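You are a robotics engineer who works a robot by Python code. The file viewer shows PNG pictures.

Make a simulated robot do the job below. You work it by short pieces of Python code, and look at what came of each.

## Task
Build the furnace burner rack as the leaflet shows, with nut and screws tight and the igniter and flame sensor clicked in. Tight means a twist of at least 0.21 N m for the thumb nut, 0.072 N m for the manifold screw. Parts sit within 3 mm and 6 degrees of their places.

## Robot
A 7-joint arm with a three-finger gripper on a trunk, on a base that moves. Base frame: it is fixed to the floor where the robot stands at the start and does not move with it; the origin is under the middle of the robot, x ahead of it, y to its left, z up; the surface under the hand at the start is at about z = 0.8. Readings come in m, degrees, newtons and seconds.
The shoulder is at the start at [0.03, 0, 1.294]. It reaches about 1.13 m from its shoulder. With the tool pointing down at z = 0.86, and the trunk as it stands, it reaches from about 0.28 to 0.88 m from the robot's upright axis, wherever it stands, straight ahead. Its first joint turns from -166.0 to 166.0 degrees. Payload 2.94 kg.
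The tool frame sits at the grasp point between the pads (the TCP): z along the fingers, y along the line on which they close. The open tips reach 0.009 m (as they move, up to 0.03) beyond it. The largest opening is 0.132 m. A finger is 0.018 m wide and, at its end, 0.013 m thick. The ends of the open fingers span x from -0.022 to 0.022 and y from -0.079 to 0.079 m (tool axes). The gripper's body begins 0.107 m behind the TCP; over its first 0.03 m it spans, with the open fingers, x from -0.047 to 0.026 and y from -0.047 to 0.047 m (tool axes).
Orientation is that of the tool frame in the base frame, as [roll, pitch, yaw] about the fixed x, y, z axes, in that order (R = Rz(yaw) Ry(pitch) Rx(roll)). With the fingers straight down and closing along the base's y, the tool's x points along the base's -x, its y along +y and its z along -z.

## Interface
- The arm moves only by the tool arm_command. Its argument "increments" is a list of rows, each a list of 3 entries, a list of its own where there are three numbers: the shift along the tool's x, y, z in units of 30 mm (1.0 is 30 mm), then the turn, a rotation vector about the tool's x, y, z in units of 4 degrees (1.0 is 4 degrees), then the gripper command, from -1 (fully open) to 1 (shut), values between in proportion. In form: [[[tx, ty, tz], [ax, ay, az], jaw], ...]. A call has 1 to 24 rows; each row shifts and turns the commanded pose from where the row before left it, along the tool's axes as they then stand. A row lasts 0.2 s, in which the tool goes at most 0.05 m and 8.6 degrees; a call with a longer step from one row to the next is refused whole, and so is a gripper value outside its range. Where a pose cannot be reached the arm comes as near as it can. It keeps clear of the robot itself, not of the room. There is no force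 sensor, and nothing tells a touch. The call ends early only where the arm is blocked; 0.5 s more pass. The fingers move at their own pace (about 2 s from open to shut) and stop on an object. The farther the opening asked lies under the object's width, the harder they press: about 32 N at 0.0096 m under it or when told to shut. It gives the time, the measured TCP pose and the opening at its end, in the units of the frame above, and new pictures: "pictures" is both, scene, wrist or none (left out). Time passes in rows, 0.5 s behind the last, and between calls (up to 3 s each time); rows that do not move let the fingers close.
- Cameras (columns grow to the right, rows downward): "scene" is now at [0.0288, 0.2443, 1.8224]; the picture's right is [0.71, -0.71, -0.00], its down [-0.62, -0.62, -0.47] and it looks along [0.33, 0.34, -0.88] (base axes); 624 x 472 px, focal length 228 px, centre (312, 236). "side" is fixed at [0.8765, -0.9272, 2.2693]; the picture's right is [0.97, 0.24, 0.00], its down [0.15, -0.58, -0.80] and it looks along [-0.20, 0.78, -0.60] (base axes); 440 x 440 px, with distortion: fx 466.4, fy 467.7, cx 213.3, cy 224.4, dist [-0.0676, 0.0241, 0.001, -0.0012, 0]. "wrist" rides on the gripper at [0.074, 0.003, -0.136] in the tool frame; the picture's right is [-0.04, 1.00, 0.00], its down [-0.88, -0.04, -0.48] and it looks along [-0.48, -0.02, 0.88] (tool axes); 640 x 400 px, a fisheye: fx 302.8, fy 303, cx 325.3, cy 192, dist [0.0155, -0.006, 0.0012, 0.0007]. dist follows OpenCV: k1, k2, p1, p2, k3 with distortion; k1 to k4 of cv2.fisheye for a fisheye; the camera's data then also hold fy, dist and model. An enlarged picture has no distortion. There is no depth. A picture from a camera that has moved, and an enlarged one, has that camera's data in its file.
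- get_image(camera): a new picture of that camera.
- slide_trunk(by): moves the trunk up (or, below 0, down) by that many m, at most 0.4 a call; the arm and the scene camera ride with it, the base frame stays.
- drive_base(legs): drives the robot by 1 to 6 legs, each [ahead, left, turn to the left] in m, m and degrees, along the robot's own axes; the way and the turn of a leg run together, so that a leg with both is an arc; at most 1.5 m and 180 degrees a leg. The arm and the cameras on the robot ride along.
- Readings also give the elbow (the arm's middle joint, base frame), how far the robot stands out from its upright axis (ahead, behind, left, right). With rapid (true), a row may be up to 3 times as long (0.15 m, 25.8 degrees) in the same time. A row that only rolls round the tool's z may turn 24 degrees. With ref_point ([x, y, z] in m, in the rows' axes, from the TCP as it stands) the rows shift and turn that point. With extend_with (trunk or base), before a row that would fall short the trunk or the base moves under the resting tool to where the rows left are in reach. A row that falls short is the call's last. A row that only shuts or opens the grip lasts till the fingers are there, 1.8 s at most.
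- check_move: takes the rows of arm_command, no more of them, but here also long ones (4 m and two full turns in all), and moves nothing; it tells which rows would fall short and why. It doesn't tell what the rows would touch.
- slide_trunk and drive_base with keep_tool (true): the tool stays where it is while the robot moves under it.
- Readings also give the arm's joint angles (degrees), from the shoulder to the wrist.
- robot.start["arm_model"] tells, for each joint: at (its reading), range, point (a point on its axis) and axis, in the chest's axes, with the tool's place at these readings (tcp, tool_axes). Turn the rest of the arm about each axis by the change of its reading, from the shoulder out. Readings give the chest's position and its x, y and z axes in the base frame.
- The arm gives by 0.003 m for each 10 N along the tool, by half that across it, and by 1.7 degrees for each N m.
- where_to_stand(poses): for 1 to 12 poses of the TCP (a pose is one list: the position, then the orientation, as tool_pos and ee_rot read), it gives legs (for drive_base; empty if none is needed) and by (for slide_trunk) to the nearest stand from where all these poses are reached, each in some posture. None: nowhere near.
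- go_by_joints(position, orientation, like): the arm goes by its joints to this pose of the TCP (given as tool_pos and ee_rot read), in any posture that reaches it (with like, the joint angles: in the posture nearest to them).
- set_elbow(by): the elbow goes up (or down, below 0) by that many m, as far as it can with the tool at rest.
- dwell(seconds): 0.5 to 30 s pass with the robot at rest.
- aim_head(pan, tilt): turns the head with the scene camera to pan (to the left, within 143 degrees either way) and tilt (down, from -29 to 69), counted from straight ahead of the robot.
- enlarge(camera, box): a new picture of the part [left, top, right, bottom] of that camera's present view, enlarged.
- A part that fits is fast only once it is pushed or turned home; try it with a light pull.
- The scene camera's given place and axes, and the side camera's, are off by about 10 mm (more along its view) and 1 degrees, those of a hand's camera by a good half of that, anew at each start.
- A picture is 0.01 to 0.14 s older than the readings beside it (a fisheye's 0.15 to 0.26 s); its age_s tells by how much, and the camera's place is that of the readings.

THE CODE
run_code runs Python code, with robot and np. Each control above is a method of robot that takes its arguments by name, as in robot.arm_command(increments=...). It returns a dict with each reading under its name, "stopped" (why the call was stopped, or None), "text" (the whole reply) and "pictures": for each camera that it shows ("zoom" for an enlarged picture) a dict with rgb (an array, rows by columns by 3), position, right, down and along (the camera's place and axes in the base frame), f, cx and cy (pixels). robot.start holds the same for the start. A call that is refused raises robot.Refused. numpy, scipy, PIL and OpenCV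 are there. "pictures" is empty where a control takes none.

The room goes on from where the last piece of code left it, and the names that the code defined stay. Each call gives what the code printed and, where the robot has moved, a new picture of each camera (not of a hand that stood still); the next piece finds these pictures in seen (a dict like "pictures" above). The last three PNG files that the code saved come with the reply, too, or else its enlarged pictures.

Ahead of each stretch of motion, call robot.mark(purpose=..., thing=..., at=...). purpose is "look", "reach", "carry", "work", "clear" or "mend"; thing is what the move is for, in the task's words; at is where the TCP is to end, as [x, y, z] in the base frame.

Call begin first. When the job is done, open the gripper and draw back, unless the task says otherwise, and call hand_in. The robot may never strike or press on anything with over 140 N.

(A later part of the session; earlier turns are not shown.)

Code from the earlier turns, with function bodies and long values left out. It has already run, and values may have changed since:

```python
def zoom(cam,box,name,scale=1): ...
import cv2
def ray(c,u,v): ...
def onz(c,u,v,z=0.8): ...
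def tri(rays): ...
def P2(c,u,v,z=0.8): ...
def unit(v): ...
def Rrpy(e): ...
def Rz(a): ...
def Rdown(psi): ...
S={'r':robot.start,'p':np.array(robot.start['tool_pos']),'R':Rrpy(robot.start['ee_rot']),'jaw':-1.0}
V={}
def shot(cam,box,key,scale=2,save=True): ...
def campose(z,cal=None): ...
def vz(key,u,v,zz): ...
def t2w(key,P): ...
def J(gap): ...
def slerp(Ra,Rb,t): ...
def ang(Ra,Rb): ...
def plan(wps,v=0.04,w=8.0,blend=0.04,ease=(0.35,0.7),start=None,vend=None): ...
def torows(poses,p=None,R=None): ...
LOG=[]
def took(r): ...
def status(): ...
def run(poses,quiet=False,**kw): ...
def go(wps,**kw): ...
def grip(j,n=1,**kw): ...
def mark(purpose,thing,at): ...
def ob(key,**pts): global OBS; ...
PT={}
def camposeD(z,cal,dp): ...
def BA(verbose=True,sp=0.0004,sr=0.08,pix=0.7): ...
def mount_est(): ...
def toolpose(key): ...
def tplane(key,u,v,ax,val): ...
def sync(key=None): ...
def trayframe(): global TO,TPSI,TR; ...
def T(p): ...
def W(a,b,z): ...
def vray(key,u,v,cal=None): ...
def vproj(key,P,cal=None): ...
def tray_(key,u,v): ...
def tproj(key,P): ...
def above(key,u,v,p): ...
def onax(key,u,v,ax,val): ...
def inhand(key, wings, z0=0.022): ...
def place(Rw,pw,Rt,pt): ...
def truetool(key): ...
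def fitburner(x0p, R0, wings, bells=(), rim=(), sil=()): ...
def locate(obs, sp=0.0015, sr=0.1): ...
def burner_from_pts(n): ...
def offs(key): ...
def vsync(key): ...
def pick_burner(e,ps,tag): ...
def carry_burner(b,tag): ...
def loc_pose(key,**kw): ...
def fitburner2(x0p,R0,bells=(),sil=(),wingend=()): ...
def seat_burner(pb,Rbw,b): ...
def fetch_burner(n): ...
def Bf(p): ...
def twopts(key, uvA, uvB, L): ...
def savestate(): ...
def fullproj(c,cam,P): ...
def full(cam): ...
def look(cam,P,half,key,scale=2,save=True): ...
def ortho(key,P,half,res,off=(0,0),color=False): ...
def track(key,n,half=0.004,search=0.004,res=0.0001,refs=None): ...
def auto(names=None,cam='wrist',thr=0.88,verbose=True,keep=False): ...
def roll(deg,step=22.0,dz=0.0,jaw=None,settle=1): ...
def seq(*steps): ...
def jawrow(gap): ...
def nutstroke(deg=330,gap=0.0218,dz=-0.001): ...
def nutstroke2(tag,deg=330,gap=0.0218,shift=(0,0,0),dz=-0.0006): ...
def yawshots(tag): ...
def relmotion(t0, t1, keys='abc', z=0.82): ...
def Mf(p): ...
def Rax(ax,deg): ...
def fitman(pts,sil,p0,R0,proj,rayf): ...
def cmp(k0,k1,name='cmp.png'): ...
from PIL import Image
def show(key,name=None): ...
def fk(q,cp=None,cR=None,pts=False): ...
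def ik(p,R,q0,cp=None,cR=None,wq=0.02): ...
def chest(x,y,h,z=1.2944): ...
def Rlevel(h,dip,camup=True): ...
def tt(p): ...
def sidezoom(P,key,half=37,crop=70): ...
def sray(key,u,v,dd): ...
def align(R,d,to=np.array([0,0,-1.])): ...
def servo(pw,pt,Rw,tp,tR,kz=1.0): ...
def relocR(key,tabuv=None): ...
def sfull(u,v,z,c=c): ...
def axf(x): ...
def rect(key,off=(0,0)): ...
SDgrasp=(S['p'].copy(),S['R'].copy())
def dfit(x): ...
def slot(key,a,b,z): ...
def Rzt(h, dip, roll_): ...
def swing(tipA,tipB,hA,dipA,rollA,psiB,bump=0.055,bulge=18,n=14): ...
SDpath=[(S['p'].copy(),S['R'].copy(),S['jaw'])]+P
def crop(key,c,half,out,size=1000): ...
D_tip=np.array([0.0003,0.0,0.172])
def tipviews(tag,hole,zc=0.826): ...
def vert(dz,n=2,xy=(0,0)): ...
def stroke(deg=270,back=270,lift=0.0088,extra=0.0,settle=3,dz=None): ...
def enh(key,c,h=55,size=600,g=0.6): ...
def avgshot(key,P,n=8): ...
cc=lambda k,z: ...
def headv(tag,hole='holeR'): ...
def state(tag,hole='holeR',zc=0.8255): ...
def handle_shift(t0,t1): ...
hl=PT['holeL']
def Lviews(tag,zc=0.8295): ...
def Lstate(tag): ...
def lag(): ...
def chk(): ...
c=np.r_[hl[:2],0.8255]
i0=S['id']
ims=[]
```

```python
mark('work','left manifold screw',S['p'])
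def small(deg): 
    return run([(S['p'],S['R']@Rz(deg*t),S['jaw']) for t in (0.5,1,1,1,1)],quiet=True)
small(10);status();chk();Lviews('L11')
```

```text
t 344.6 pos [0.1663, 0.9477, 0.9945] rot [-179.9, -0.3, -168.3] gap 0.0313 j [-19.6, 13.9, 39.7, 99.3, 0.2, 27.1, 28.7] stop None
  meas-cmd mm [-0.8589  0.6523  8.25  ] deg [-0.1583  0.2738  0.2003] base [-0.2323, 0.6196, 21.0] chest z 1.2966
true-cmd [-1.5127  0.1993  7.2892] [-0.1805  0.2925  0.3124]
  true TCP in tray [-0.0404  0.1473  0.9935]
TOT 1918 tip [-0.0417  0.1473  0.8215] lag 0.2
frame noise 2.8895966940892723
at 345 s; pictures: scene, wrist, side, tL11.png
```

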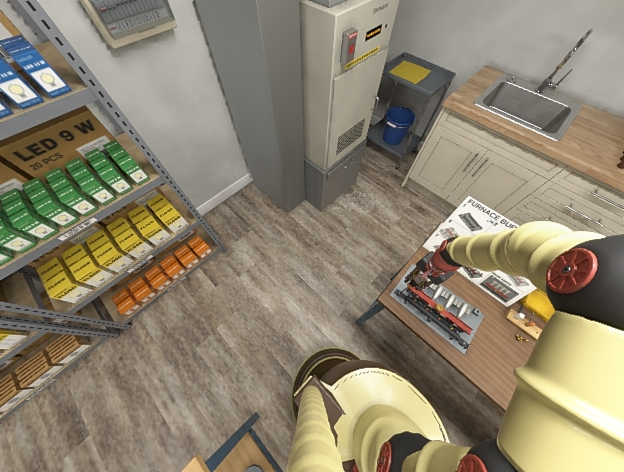

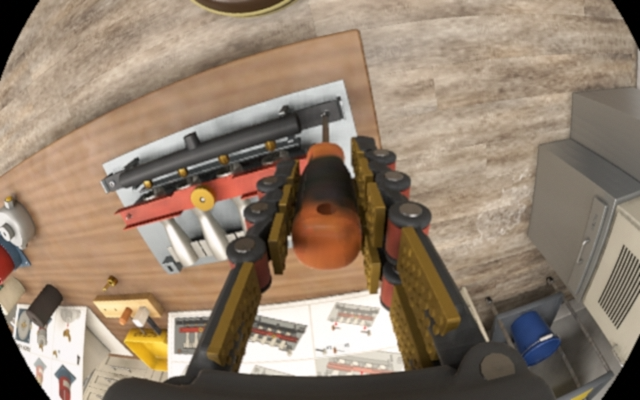

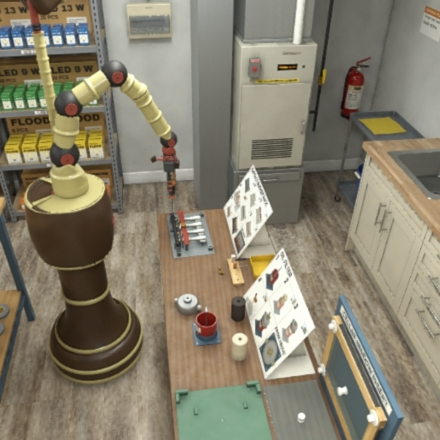

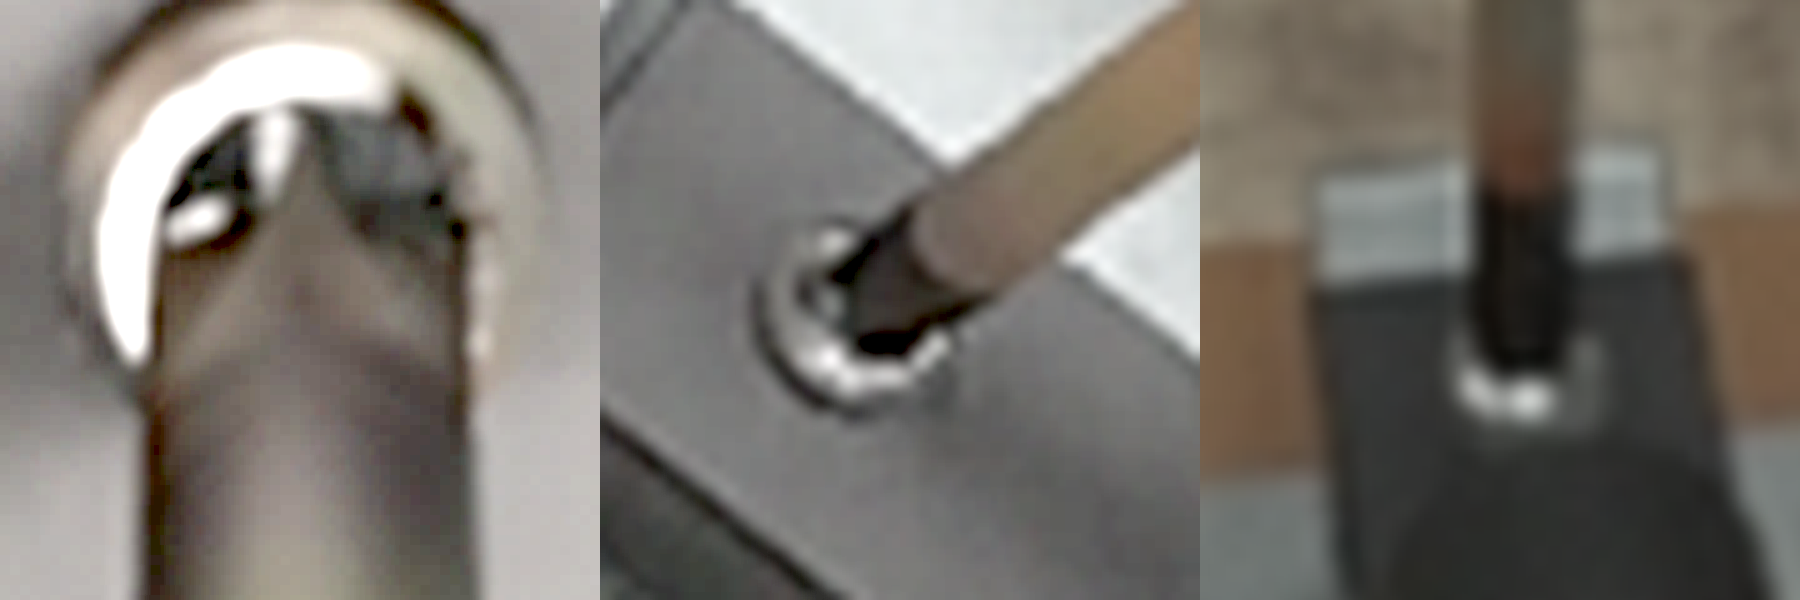

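```python
def headpic(tag):
    k='w'+tag;avgshot(k,c,n=4);z=V[k];u,v=vproj(k,c).round().astype(int);im=Image.fromarray(z['rgb']);im=im.resize((im.width*2,im.height*2),Image.LANCZOS)
    a=np.asarray(im.crop((u-55,v-55,u+55,v+55)).resize((480,480),Image.BICUBIC)).astype(float)
    a=(np.clip(a/255,0,1)**0.6*255).astype(np.uint8).copy();cv2.putText(a,tag,(5,30),0,1,(255,255,0),2);return a
ims=[];TOT=1808
for i in range(3):
    small(18);TOT+=18;status();chk();ims.append(headpic('M%d'%TOT))
    if lag()>0.6 or S['true'][0][2]>0.9942: break
Image.fromarray(np.hstack(ims)).save('cmp.png')
```

```text
t 345.7 pos [0.1662, 0.9477, 0.9945] rot [-179.9, -0.1, 173.7] gap 0.0313 j [-19.7, 13.9, 39.7, 99.4, -0.1, 27.1, 47.2] stop None
  meas-cmd mm [-0.9589  0.6523  8.25  ] deg [-0.0882  0.1105  0.2001] base [-0.2323, 0.6196, 21.0] chest z 1.2966
true-cmd [-2.026   0.4728  7.4811] [-0.2857  0.0765  0.212 ]
  true TCP in tray [-0.0407  0.1478  0.9937]
TOT 1826 tip [-0.0415  0.1473  0.8217] lag 0.2
frame noise 2.467910581549899
t 346.8 pos [0.1665, 0.9468, 0.9932] rot [-179.8, -0.1, 155.6] gap 0.0313 j [-19.6, 13.8, 39.7, 99.5, -0.1, 26.9, 65.1] stop None
  meas-cmd mm [-0.6589 -0.2477  6.95  ] deg [-0.1407  0.1738  0.1002] base [-0.2323, 0.6196, 21.0] chest z 1.2966
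true-cmd [-2.2172 -0.3708  7.0499] [-0.2223  0.0598  0.3019]
  true TCP in tray [-0.0412  0.1471  0.9933]
TOT 1844 tip [-0.0419  0.1468  0.8213] lag 0.1
frame noise 1.7496693642758858
t 347.9 pos [0.1666, 0.9472, 0.9932] rot [-179.5, 0.2, 137.7] gap 0.0313 j [-19.7, 14.0, 39.7, 99.3, -0.4, 27.2, 83.3] stop None
  meas-cmd mm [-0.5589  0.1523  6.95  ] deg [-0.5041  0.1895  0.1991] base [-0.2323, 0.6196, 21.0] chest z 1.2966
true-cmd [-1.9793  0.3112  7.1471] [-0.4347  0.1836  0.3227]
  true TCP in tray [-0.0407  0.1476  0.9934]
TOT 1862 tip [-0.0419  0.1469  0.8214] lag 0.2
frame noise 2.3345929749691314
at 348 s; pictures: scene, wrist, side, cmp.png
```

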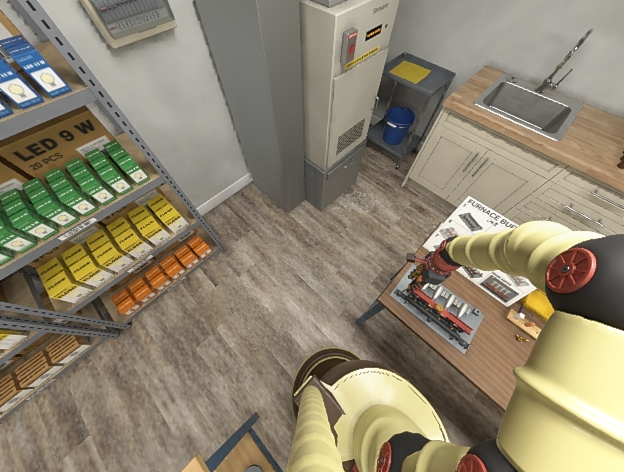

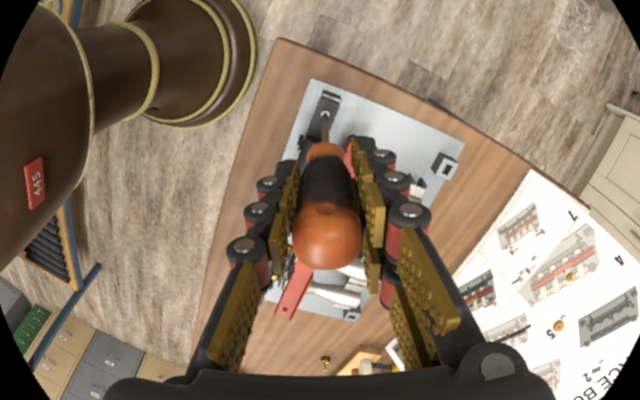

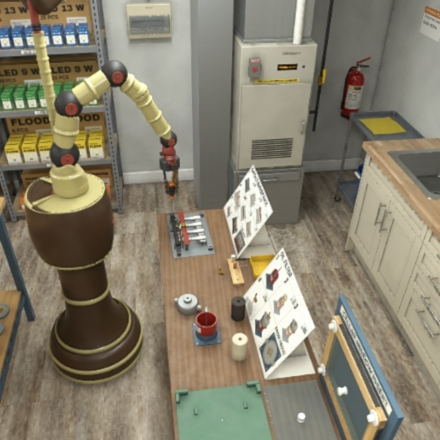

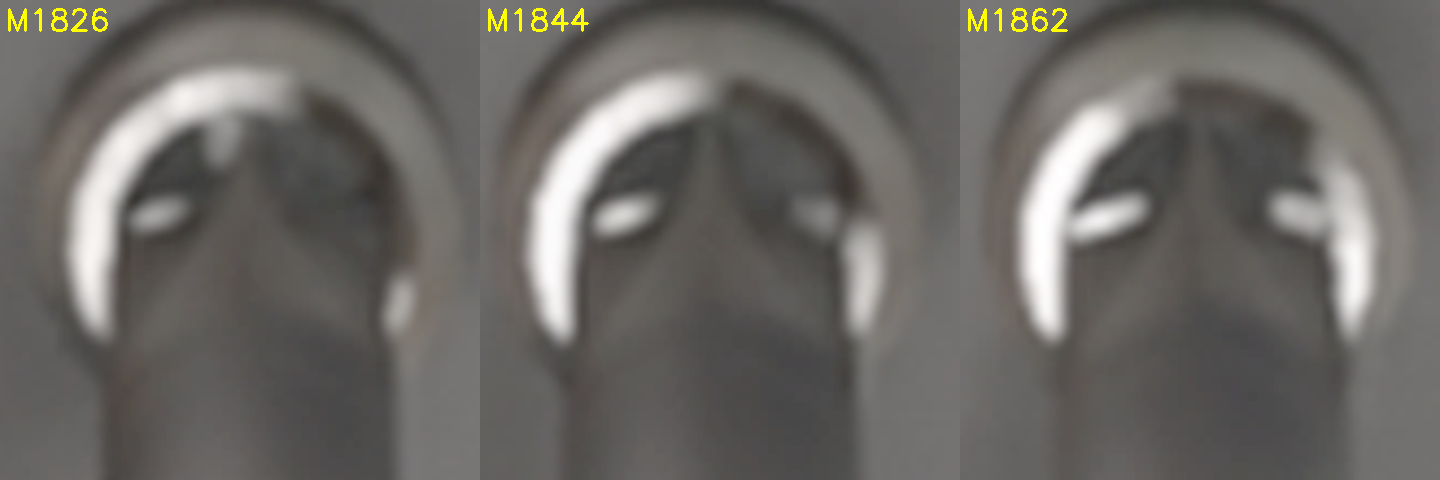

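```python
ims=[]
for i in range(4):
    small(20);TOT+=20;status();chk();ims.append(headpic('M%d'%TOT))
    if lag()>0.6 or S['true'][0][2]>0.9942: break
Image.fromarray(np.hstack(ims)).save('cmp.png')
```

```text
t 349.0 pos [0.1666, 0.9466, 0.9931] rot [-179.6, 0.2, 117.4] gap 0.0313 j [-19.6, 14.0, 39.7, 99.3, -0.1, 27.2, 103.2] stop None
  meas-cmd mm [-0.5589 -0.4477  6.85  ] deg [-0.3619  0.2628 -0.1007] base [-0.2323, 0.6196, 21.0] chest z 1.2966
true-cmd [-1.5685 -0.254   7.4865] [-0.3302  0.3873  0.1009]
  true TCP in tray [-0.0406  0.1469  0.9937]
TOT 1882 tip [-0.0421  0.1468  0.8217] lag -0.1
frame noise 2.0986422538160348
t 350.1 pos [0.1666, 0.9472, 0.9931] rot [-179.5, 0.5, 97.7] gap 0.0313 j [-19.7, 14.2, 39.5, 99.1, -0.2, 27.6, 123.2] stop None
  meas-cmd mm [-0.5589  0.1523  6.85  ] deg [-0.5617  0.4295  0.1978] base [-0.2323, 0.6196, 21.0] chest z 1.2966
true-cmd [-2.1503  0.3506  6.7071] [-0.5149  0.3515  0.2909]
  true TCP in tray [-0.0409  0.1477  0.993 ]
TOT 1902 tip [-0.0424  0.1471  0.821 ] lag 0.2
frame noise 3.6347031625951502
t 351.2 pos [0.1663, 0.9471, 0.9931] rot [-179.7, 0.5, 78.0] gap 0.0313 j [-19.6, 14.1, 39.6, 99.1, -0.1, 27.6, 142.9] stop None
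  meas-cmd mm [-0.8589  0.0523  6.85  ] deg [-0.425   0.3993  0.4987] base [-0.2323, 0.6196, 21.0] chest z 1.2966
true-cmd [-1.883   0.8926  7.0597] [-0.4806  0.4876  0.4524]
  true TCP in tray [-0.0404  0.1481  0.9933]
TOT 1922 tip [-0.0422  0.1476  0.8213] lag 0.5
frame noise 1.1562493493015302
t 352.6 pos [0.1663, 0.947, 0.9931] rot [-179.8, 0.5, 58.1] gap 0.0313 j [-19.5, 14.0, 39.7, 99.1, 0.3, 27.5, 162.3] stop None
  meas-cmd mm [-0.8589 -0.0477  6.85  ] deg [-0.3165  0.4357  0.5991] base [-0.2323, 0.6196, 21.0] chest z 1.2966
true-cmd [-1.7968  0.5382  7.112 ] [-0.2465  0.506   0.6009]
  true TCP in tray [-0.0405  0.1477  0.9934]
TOT 1942 tip [-0.0419  0.1479  0.8214] lag 0.6
frame noise 1.7698506770632632
at 353 s; pictures: scene, wrist, side, cmp.png
```

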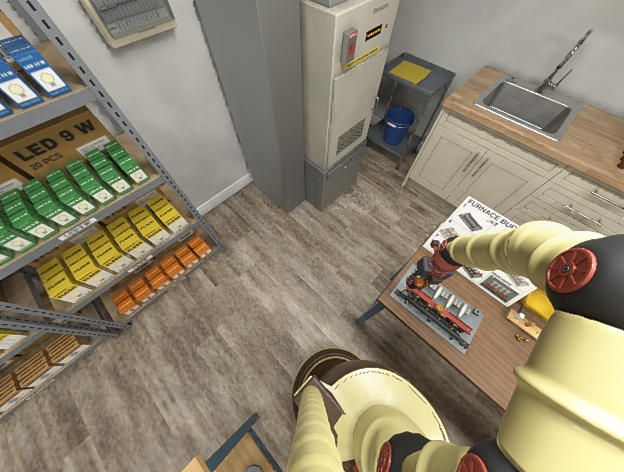

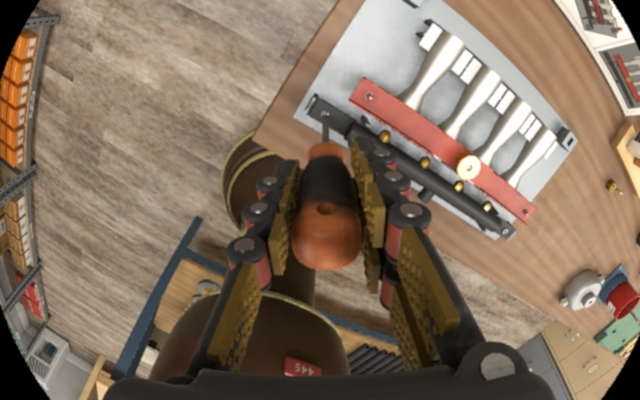

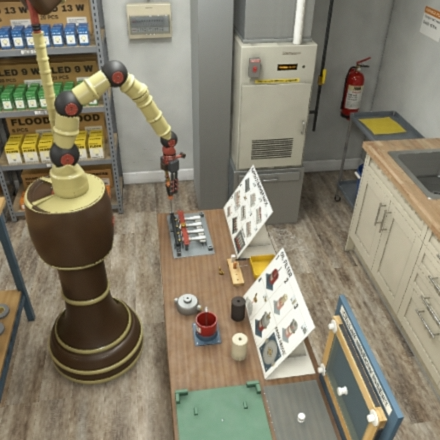

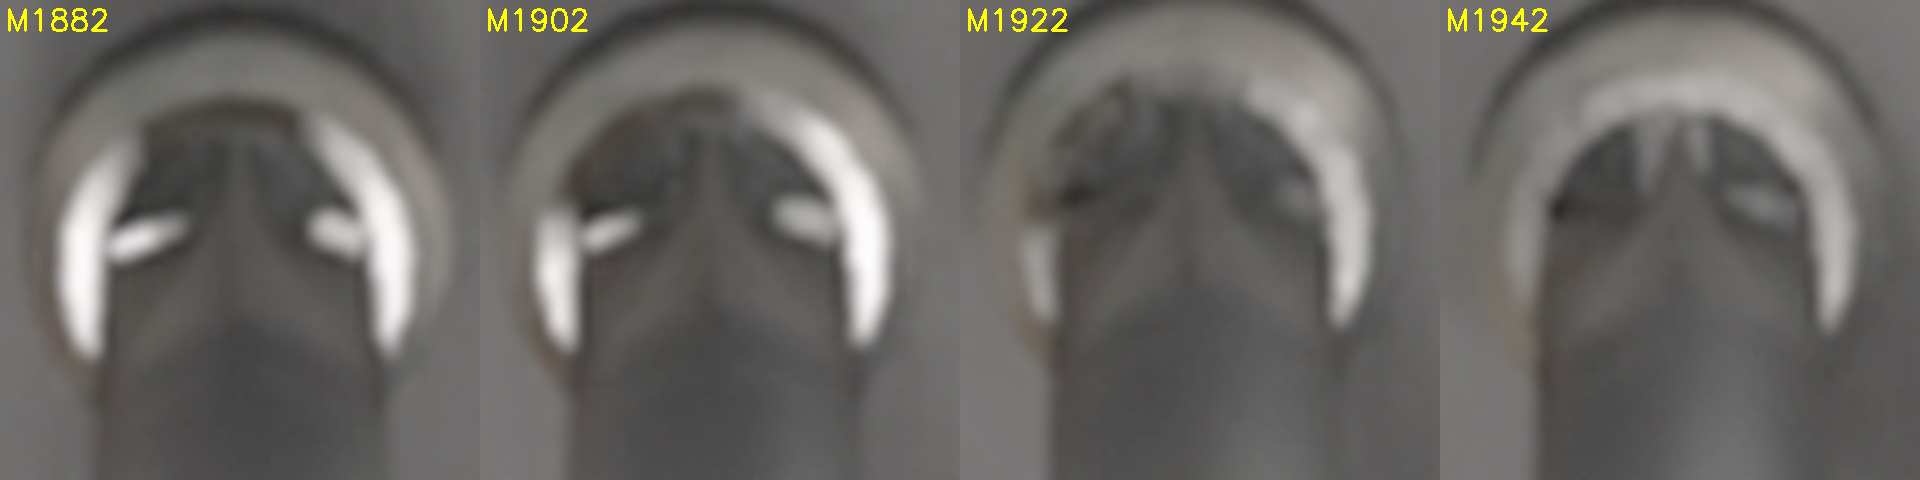

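```python
print([ (k,V[k]['pose_id']) for k in V if k.endswith('_h')])
A=[shot('wrist',[275,160,381,266],'wM_h',save=False)['rgb'].astype(float) for i in range(5)];V['wM_h']['rgb']=np.mean(A,0).round().astype(np.uint8)
yawshots('yM')
ks=[k for k in V if k.endswith('_h')][-4:]
Image.fromarray(np.hstack([cv2.resize(V[k]['rgb'],(480,480)) for k in ks])).save('cmp.png');print(ks,V[ks[0]]['rgb'].shape)
```

```text
[('w24_h', 37), ('w28_h', 44), ('w71_h', 76), ('w85_h', 95), ('w86_h', 96), ('w87_h', 97), ('w88_h', 99)]
['w86_h', 'w87_h', 'w88_h', 'wM_h'] (640, 640, 3)
at 353 s; pictures: cmp.png
```

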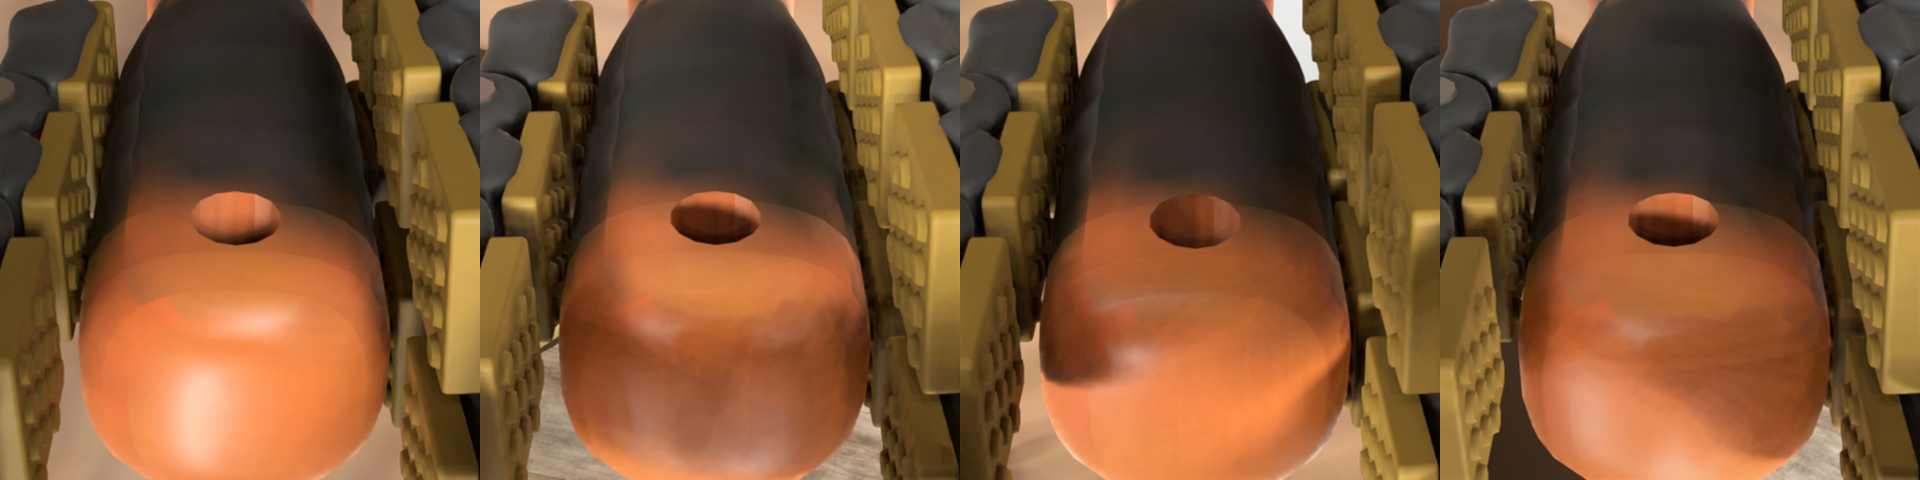

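```python
run(seq(lambda:roll(-0.6,settle=0)[-1:],lambda:vert(0.0135,n=3),lambda:roll(-181.5,step=23.7,settle=1),lambda:vert(-0.0135,n=5),lambda:vert(0,n=3)))
chk();Lviews('L12')
```

```text
22 rows
t 357.0 pos [0.1646, 0.9477, 0.9934] rot [179.8, -0.2, -120.6] gap 0.0313 j [-19.5, 13.9, 39.8, 99.3, 0.5, 27.1, -19.3] stop None
  meas-cmd mm [-2.5589  0.6523  7.15  ] deg [-0.0708  0.2738 -0.2003] base [-0.2323, 0.6196, 21.0] chest z 1.2966
true-cmd [-1.5898  0.6404  7.0937] [-0.101   0.3048 -0.1995]
  true TCP in tray [-0.0402  0.1478  0.9933]
TOT 1942 tip [-0.0415  0.1477  0.8213] lag -0.2
frame noise 2.1740038588929362
at 357 s; pictures: scene, wrist, side, tL12.png
```

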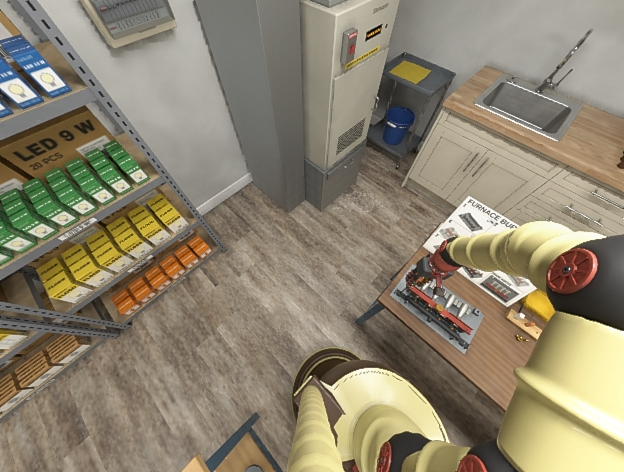

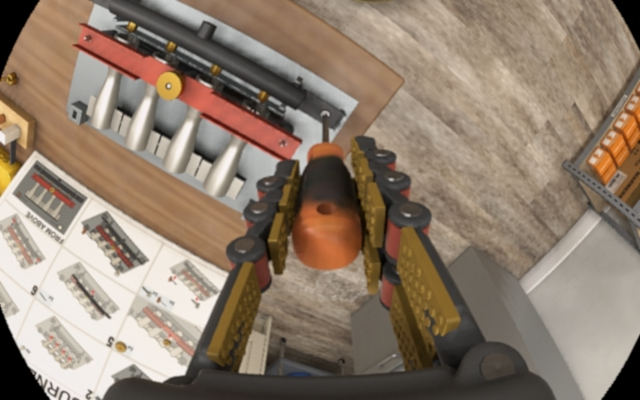

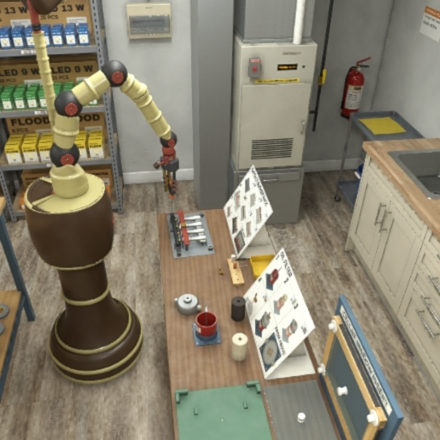

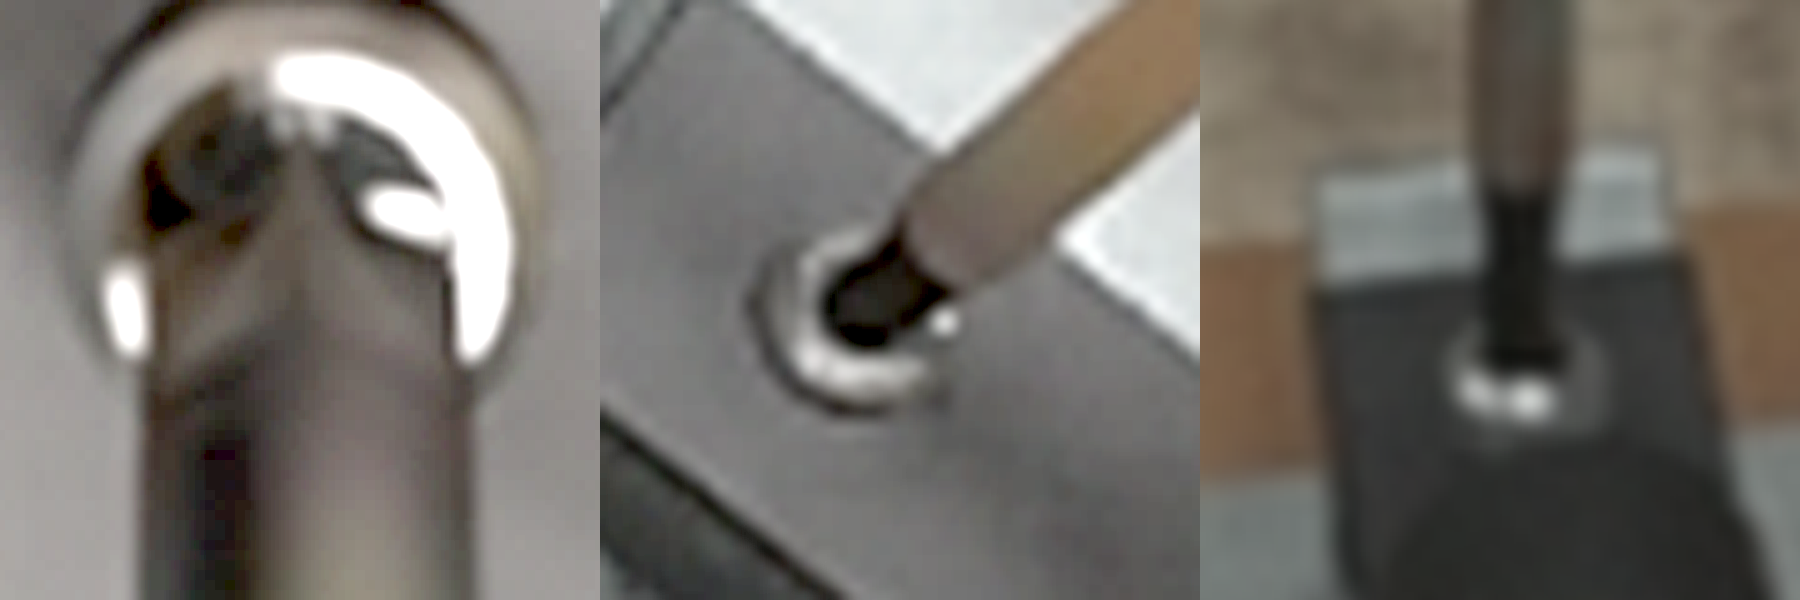

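```python
ims=[]
for i in range(2):
    small(17);TOT+=17;status();chk();ims.append(headpic('M%d'%TOT))
    if lag()>0.75 or S['true'][0][2]>0.9942: break
Image.fromarray(np.hstack(ims)).save('cmp.png')
```

```text
t 358.1 pos [0.1651, 0.9482, 0.9933] rot [179.9, -0.2, -136.5] gap 0.0313 j [-19.6, 13.9, 39.8, 99.2, 0.3, 27.1, -3.1] stop None
  meas-cmd mm [-2.0589  1.1523  7.05  ] deg [-0.0635  0.2144  0.8998] base [-0.2323, 0.6196, 21.0] chest z 1.2966
true-cmd [-1.3778  0.9383  7.0125] [-0.1059  0.1668  0.9901]
  true TCP in tray [-0.0399  0.1479  0.9933]
TOT 1959 tip [-0.0408  0.1478  0.8213] lag 0.9
frame noise 2.5486703655191665
at 358 s; pictures: scene, wrist, side, cmp.png
```

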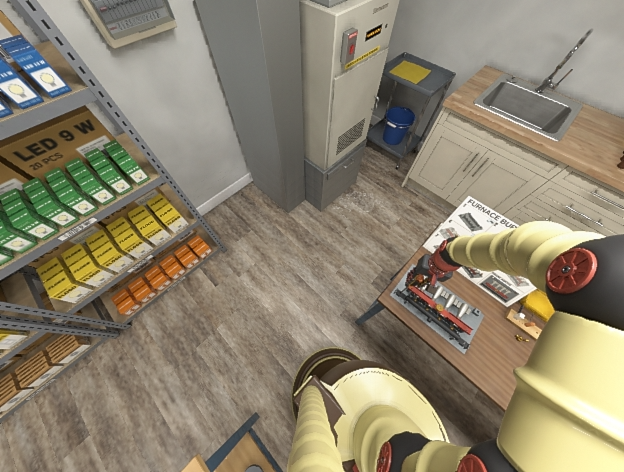

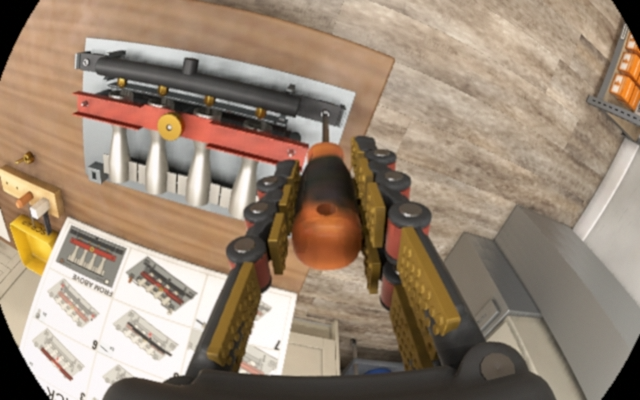

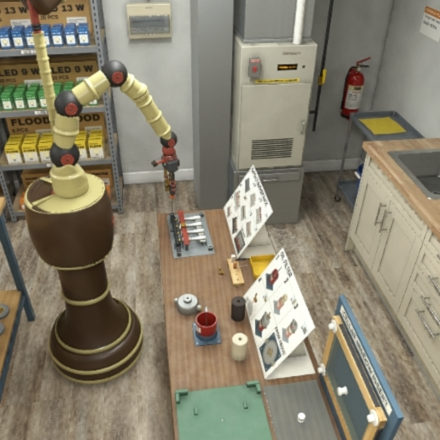

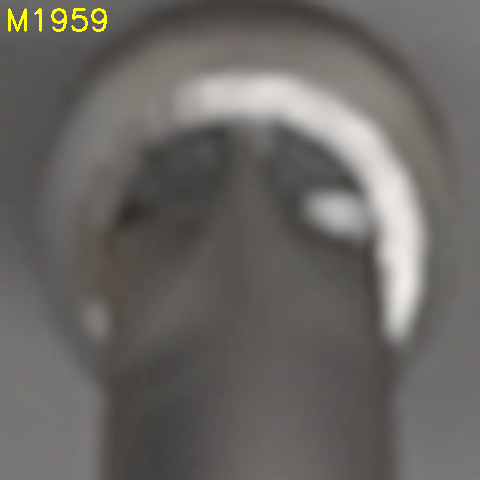

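```python
p0=S['p'].copy();R0=S['R']@Rz(-1.0);j=S['jaw']
P=[(p0+[0,0,0.002],R0,j),(p0+[0,0,0.010],R0,j),(p0+[0,0,0.024],R0,j)]
wps=[(p0+[0,0,0.082],R0,None)]
qm,Qm,_=SDpath[16]
wps+=[(np.array([0.285,0.68,1.062]),slerp(R0,Qm,0.55),None)]
wps+=[(SDpath[i][0]+[0,0,dz],SDpath[i][1],None) for i,dz in ((15,0.010),(12,0.004),(9,0),(6,0),(3,0),(1,0))]
wps+=[(SDgrasp[0]+[0,0,0.022],SDgrasp[1],None)]
P+=plan(wps,v=0.034,w=6.5,blend=0.04,start=P[-1],ease=(0.5,0.75))
P+=[P[-1]]*3
q=np.array(S['r']['joint angles'])
for a,A,_ in P:
    q,e=ik(a,A,q);t=a+A@D_tip;print(np.round(a,3),'tip',np.round(T(t),3),np.round(q),round(e,2))
for i in range(0,len(P),24):
    pass
print(robot.check_move(increments=torows(P[2::2]))['text'][:300])
```

```text
[0.167 0.947 0.988] tip [-0.039  0.146  0.816] [-19.  15.  40.  98.   0.  27.  -3.] 0.0
[0.167 0.947 0.996] tip [-0.039  0.146  0.824] [-19.  15.  40.  98.   0.  27.  -3.] 0.0
[0.167 0.947 1.01 ] tip [-0.039  0.146  0.838] [-19.  13.  39.  99.   0.  29.  -3.] 0.0
[0.167 0.947 1.027] tip [-0.039  0.146  0.855] [-19.  12.  39.  99.   0.  31.  -3.] 0.0
[0.168 0.945 1.052] tip [-0.039  0.144  0.88 ] [-19.   9.  38. 100.   0.  33.  -3.] 0.0
[0.179 0.92  1.067] tip [-0.038  0.12   0.895] [-15.   6.  37. 102.   2.  33.  -5.] 0.0
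[0.193 0.889 1.067] tip [-0.036  0.091  0.895] [-11.   5.  38. 104.   4.  32.  -8.] 0.0
[0.206 0.859 1.066] tip [-0.034  0.061  0.895] [ -6.   5.  38. 105.   7.  31. -11.] 0.0
[0.219 0.828 1.065] tip [-0.032  0.032  0.894] [ -1.   4.  38. 105.  10.  30. -14.] 0.0
[0.233 0.798 1.065] tip [-0.029  0.002  0.894] [  4.   4.  38. 106.  14.  29. -17.] 0.0
[0.246 0.768 1.064] tip [-0.026 -0.028  0.894] [  9.   4.  38. 106.  17.  29. -21.] 0.0
[0.26  0.737 1.063] tip [-0.023 -0.059  0.894] [ 14.   5.  38. 105.  20.  29. -24.] 0.0
[0.273 0.707 1.063] tip [-0.02  -0.09   0.894] [ 18.   6.  38. 104.  23.  30. -27.] 0.0
[0.284 0.679 1.061] tip [-0.017 -0.116  0.894] [ 23.   6.  38. 103.  28.  30. -30.] 0.0
[0.29  0.657 1.059] tip [-0.013 -0.135  0.894] [ 26.   7.  38. 103.  33.  30. -32.] 0.0
[0.295 0.639 1.057] tip [-0.01  -0.151  0.895] [ 30.   8.  39. 103.  38.  31. -34.] 0.0
[0.299 0.621 1.055] tip [-0.007 -0.167  0.895] [ 33.   8.  39. 103.  43.  31. -35.] 0.0
[0.304 0.604 1.053] tip [-0.003 -0.183  0.896] [ 36.   9.  39. 103.  48.  31. -36.] 0.0
[0.308 0.588 1.051] tip [ 0.001 -0.199  0.896] [ 39.  10.  39. 102.  52.  32. -37.] 0.0
[0.312 0.572 1.047] tip [ 0.005 -0.213  0.897] [ 41.  11.  40. 102.  57.  34. -38.] 0.0
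[0.316 0.558 1.043] tip [ 0.011 -0.225  0.897] [ 44.  12.  40. 101.  62.  35. -40.] 0.0
[0.319 0.546 1.038] tip [ 0.017 -0.236  0.898] [ 47.  14.  40. 100.  66.  38. -41.] 0.0
[0.323 0.535 1.033] tip [ 0.023 -0.246  0.898] [ 49.  16.  41.  99.  71.  40. -41.] 0.0
[0.326 0.524 1.026] tip [ 0.03  -0.256  0.898] [ 51.  18.  41.  98.  74.  43. -41.] 0.0
[0.329 0.515 1.019] tip [ 0.037 -0.266  0.897] [ 53.  20.  42.  97.  78.  45. -41.] 0.0
[0.332 0.506 1.011] tip [ 0.043 -0.276  0.896] [ 55.  22.  42.  96.  82.  48. -41.] 0.0
[0.336 0.498 1.003] tip [ 0.05  -0.286  0.895] [ 57.  24.  43.  95.  85.  50. -40.] 0.0
[0.339 0.491 0.994] tip [ 0.057 -0.296  0.894] [ 58.  27.  44.  94.  88.  53. -39.] 0.0
[0.342 0.485 0.984] tip [ 0.063 -0.306  0.892] [ 59.  29.  44.  93.  92.  56. -38.] 0.0
[0.345 0.479 0.975] tip [ 0.069 -0.316  0.89 ] [ 60.  32.  45.  91.  95.  59. -36.] 0.0
[0.348 0.475 0.964] tip [ 0.076 -0.326  0.887] [ 61.  34.  45.  90.  98.  61. -35.] 0.0
[0.351 0.471 0.953] tip [ 0.082 -0.335  0.884] [ 61.  37.  46.  89. 101.  64. -33.] 0.0
[0.354 0.468 0.941] tip [ 0.088 -0.345  0.88 ] [ 62.  40.  46.  87. 104.  68. -30.] 0.0
[0.358 0.466 0.928] tip [ 0.093 -0.354  0.876] [ 62.  44.  47.  85. 107.  71. -28.] 0.0
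[0.361 0.464 0.914] tip [ 0.099 -0.363  0.871] [ 62.  47.  47.  83. 110.  74. -25.] 0.0
[0.365 0.463 0.899] tip [ 0.104 -0.373  0.864] [ 61.  51.  47.  81. 113.  78. -22.] 0.0
[0.37  0.462 0.881] tip [ 0.109 -0.382  0.854] [ 61.  55.  47.  78. 116.  81. -18.] 0.0
[0.373 0.461 0.861] tip [ 0.113 -0.388  0.841] [ 60.  60.  47.  75. 118.  84. -16.] 0.0
[0.375 0.461 0.844] tip [ 0.114 -0.391  0.826] [ 60.  63.  47.  72. 119.  85. -14.] 0.0
[0.375 0.461 0.844] tip [ 0.114 -0.391  0.826] [ 60.  63.  47.  72. 119.  85. -14.] 0.0
[0.375 0.461 0.844] tip [ 0.114 -0.391  0.826] [ 60.  63.  47.  72. 119.  85. -14.] 0.0
[0.375 0.461 0.844] tip [ 0.114 -0.391  0.826] [ 60.  63.  47.  72. 119.  85. -14.] 0.0
every row is in reach
at 358 s; pictures: scene, wrist, side
```

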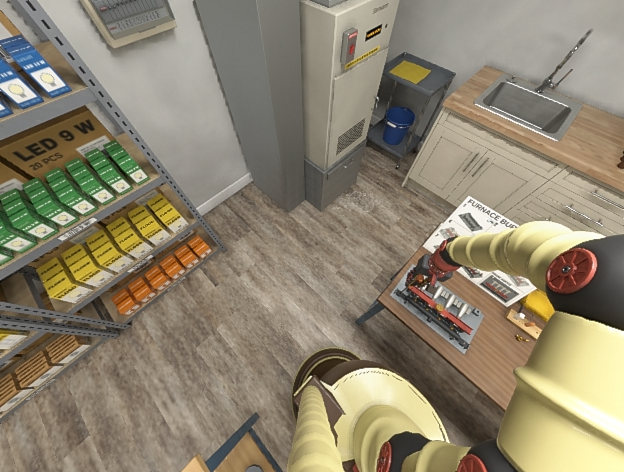

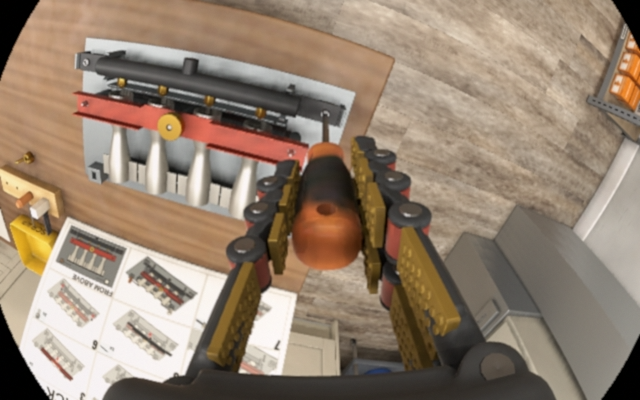

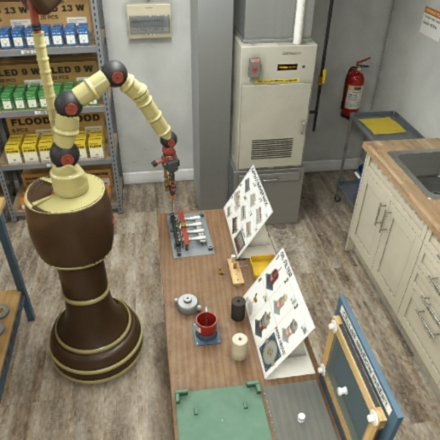

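```python
mark('carry','screwdriver back to its place',SDgrasp[0])
run(P)
```

```text
42 rows
t 368.1 pos [0.3733, 0.4606, 0.8492] rot [116.4, -75.4, 86.3] gap 0.0313 j [60.3, 56.8, 57.0, 65.6, 119.0, 83.5, -12.7] stop None
  meas-cmd mm [-1.2669 -0.4062  4.765 ] deg [-0.0958  0.2618  0.0922] base [-0.2323, 0.6196, 21.0] chest z 1.2991
at 368 s; pictures: scene, wrist, side
```

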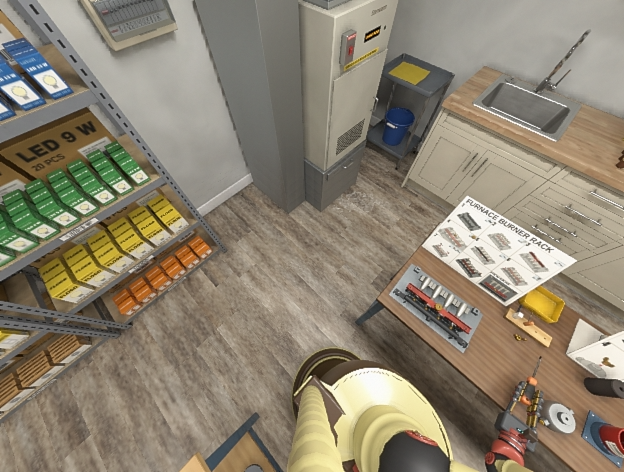

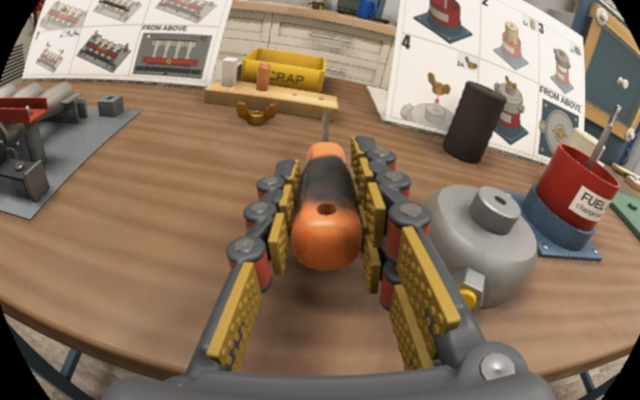

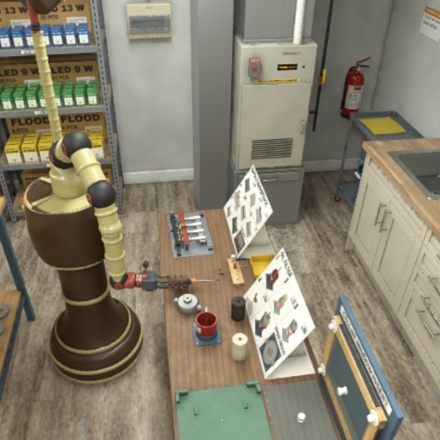

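```python
ignc=np.mean([PT['ign%d'%i] for i in (1,2,3,4)],0);mid=(ignc+PT['sensTop'])/2-[0,0,0.015]
auto(['wing','headHole','FR','BR','sockR','sockR1','sockR2','sockR3','sockR4','pinR'],thr=0.8)
look('wrist',mid,54,'w95_i');look('scene',mid,52,'s95_i');sidezoom(mid,'d95_i',crop=60)
for n in ('ign1','ign2','ign3','ign4','sensTop','wing'): print(n,vproj('w95_i',PT[n]),vproj('s95_i',PT[n]))
```

```text
tracked [('FR', 0.3), ('sockR2', 0.6)]
true-cmd [-2.8762  0.1479  4.6076] [-0.1273  0.1871  0.0026]
  true TCP in tray [-0.059  -0.3803  0.849 ]
ign1 [512.3859 536.9644] [575.464 385.371]
ign2 [628.0008 561.1241] [619.4795 417.4004]
ign3 [591.641  586.1396] [600.2234 454.8288]
ign4 [469.4038 561.2544] [555.3827 422.9688]
sensTop [904.855  629.8966] [725.0519 516.3588]
wing [ 846.5546 1142.5594] [568.9547 688.8488]
at 368 s; pictures: w95_i.png, s95_i.png, d95_i.png
```

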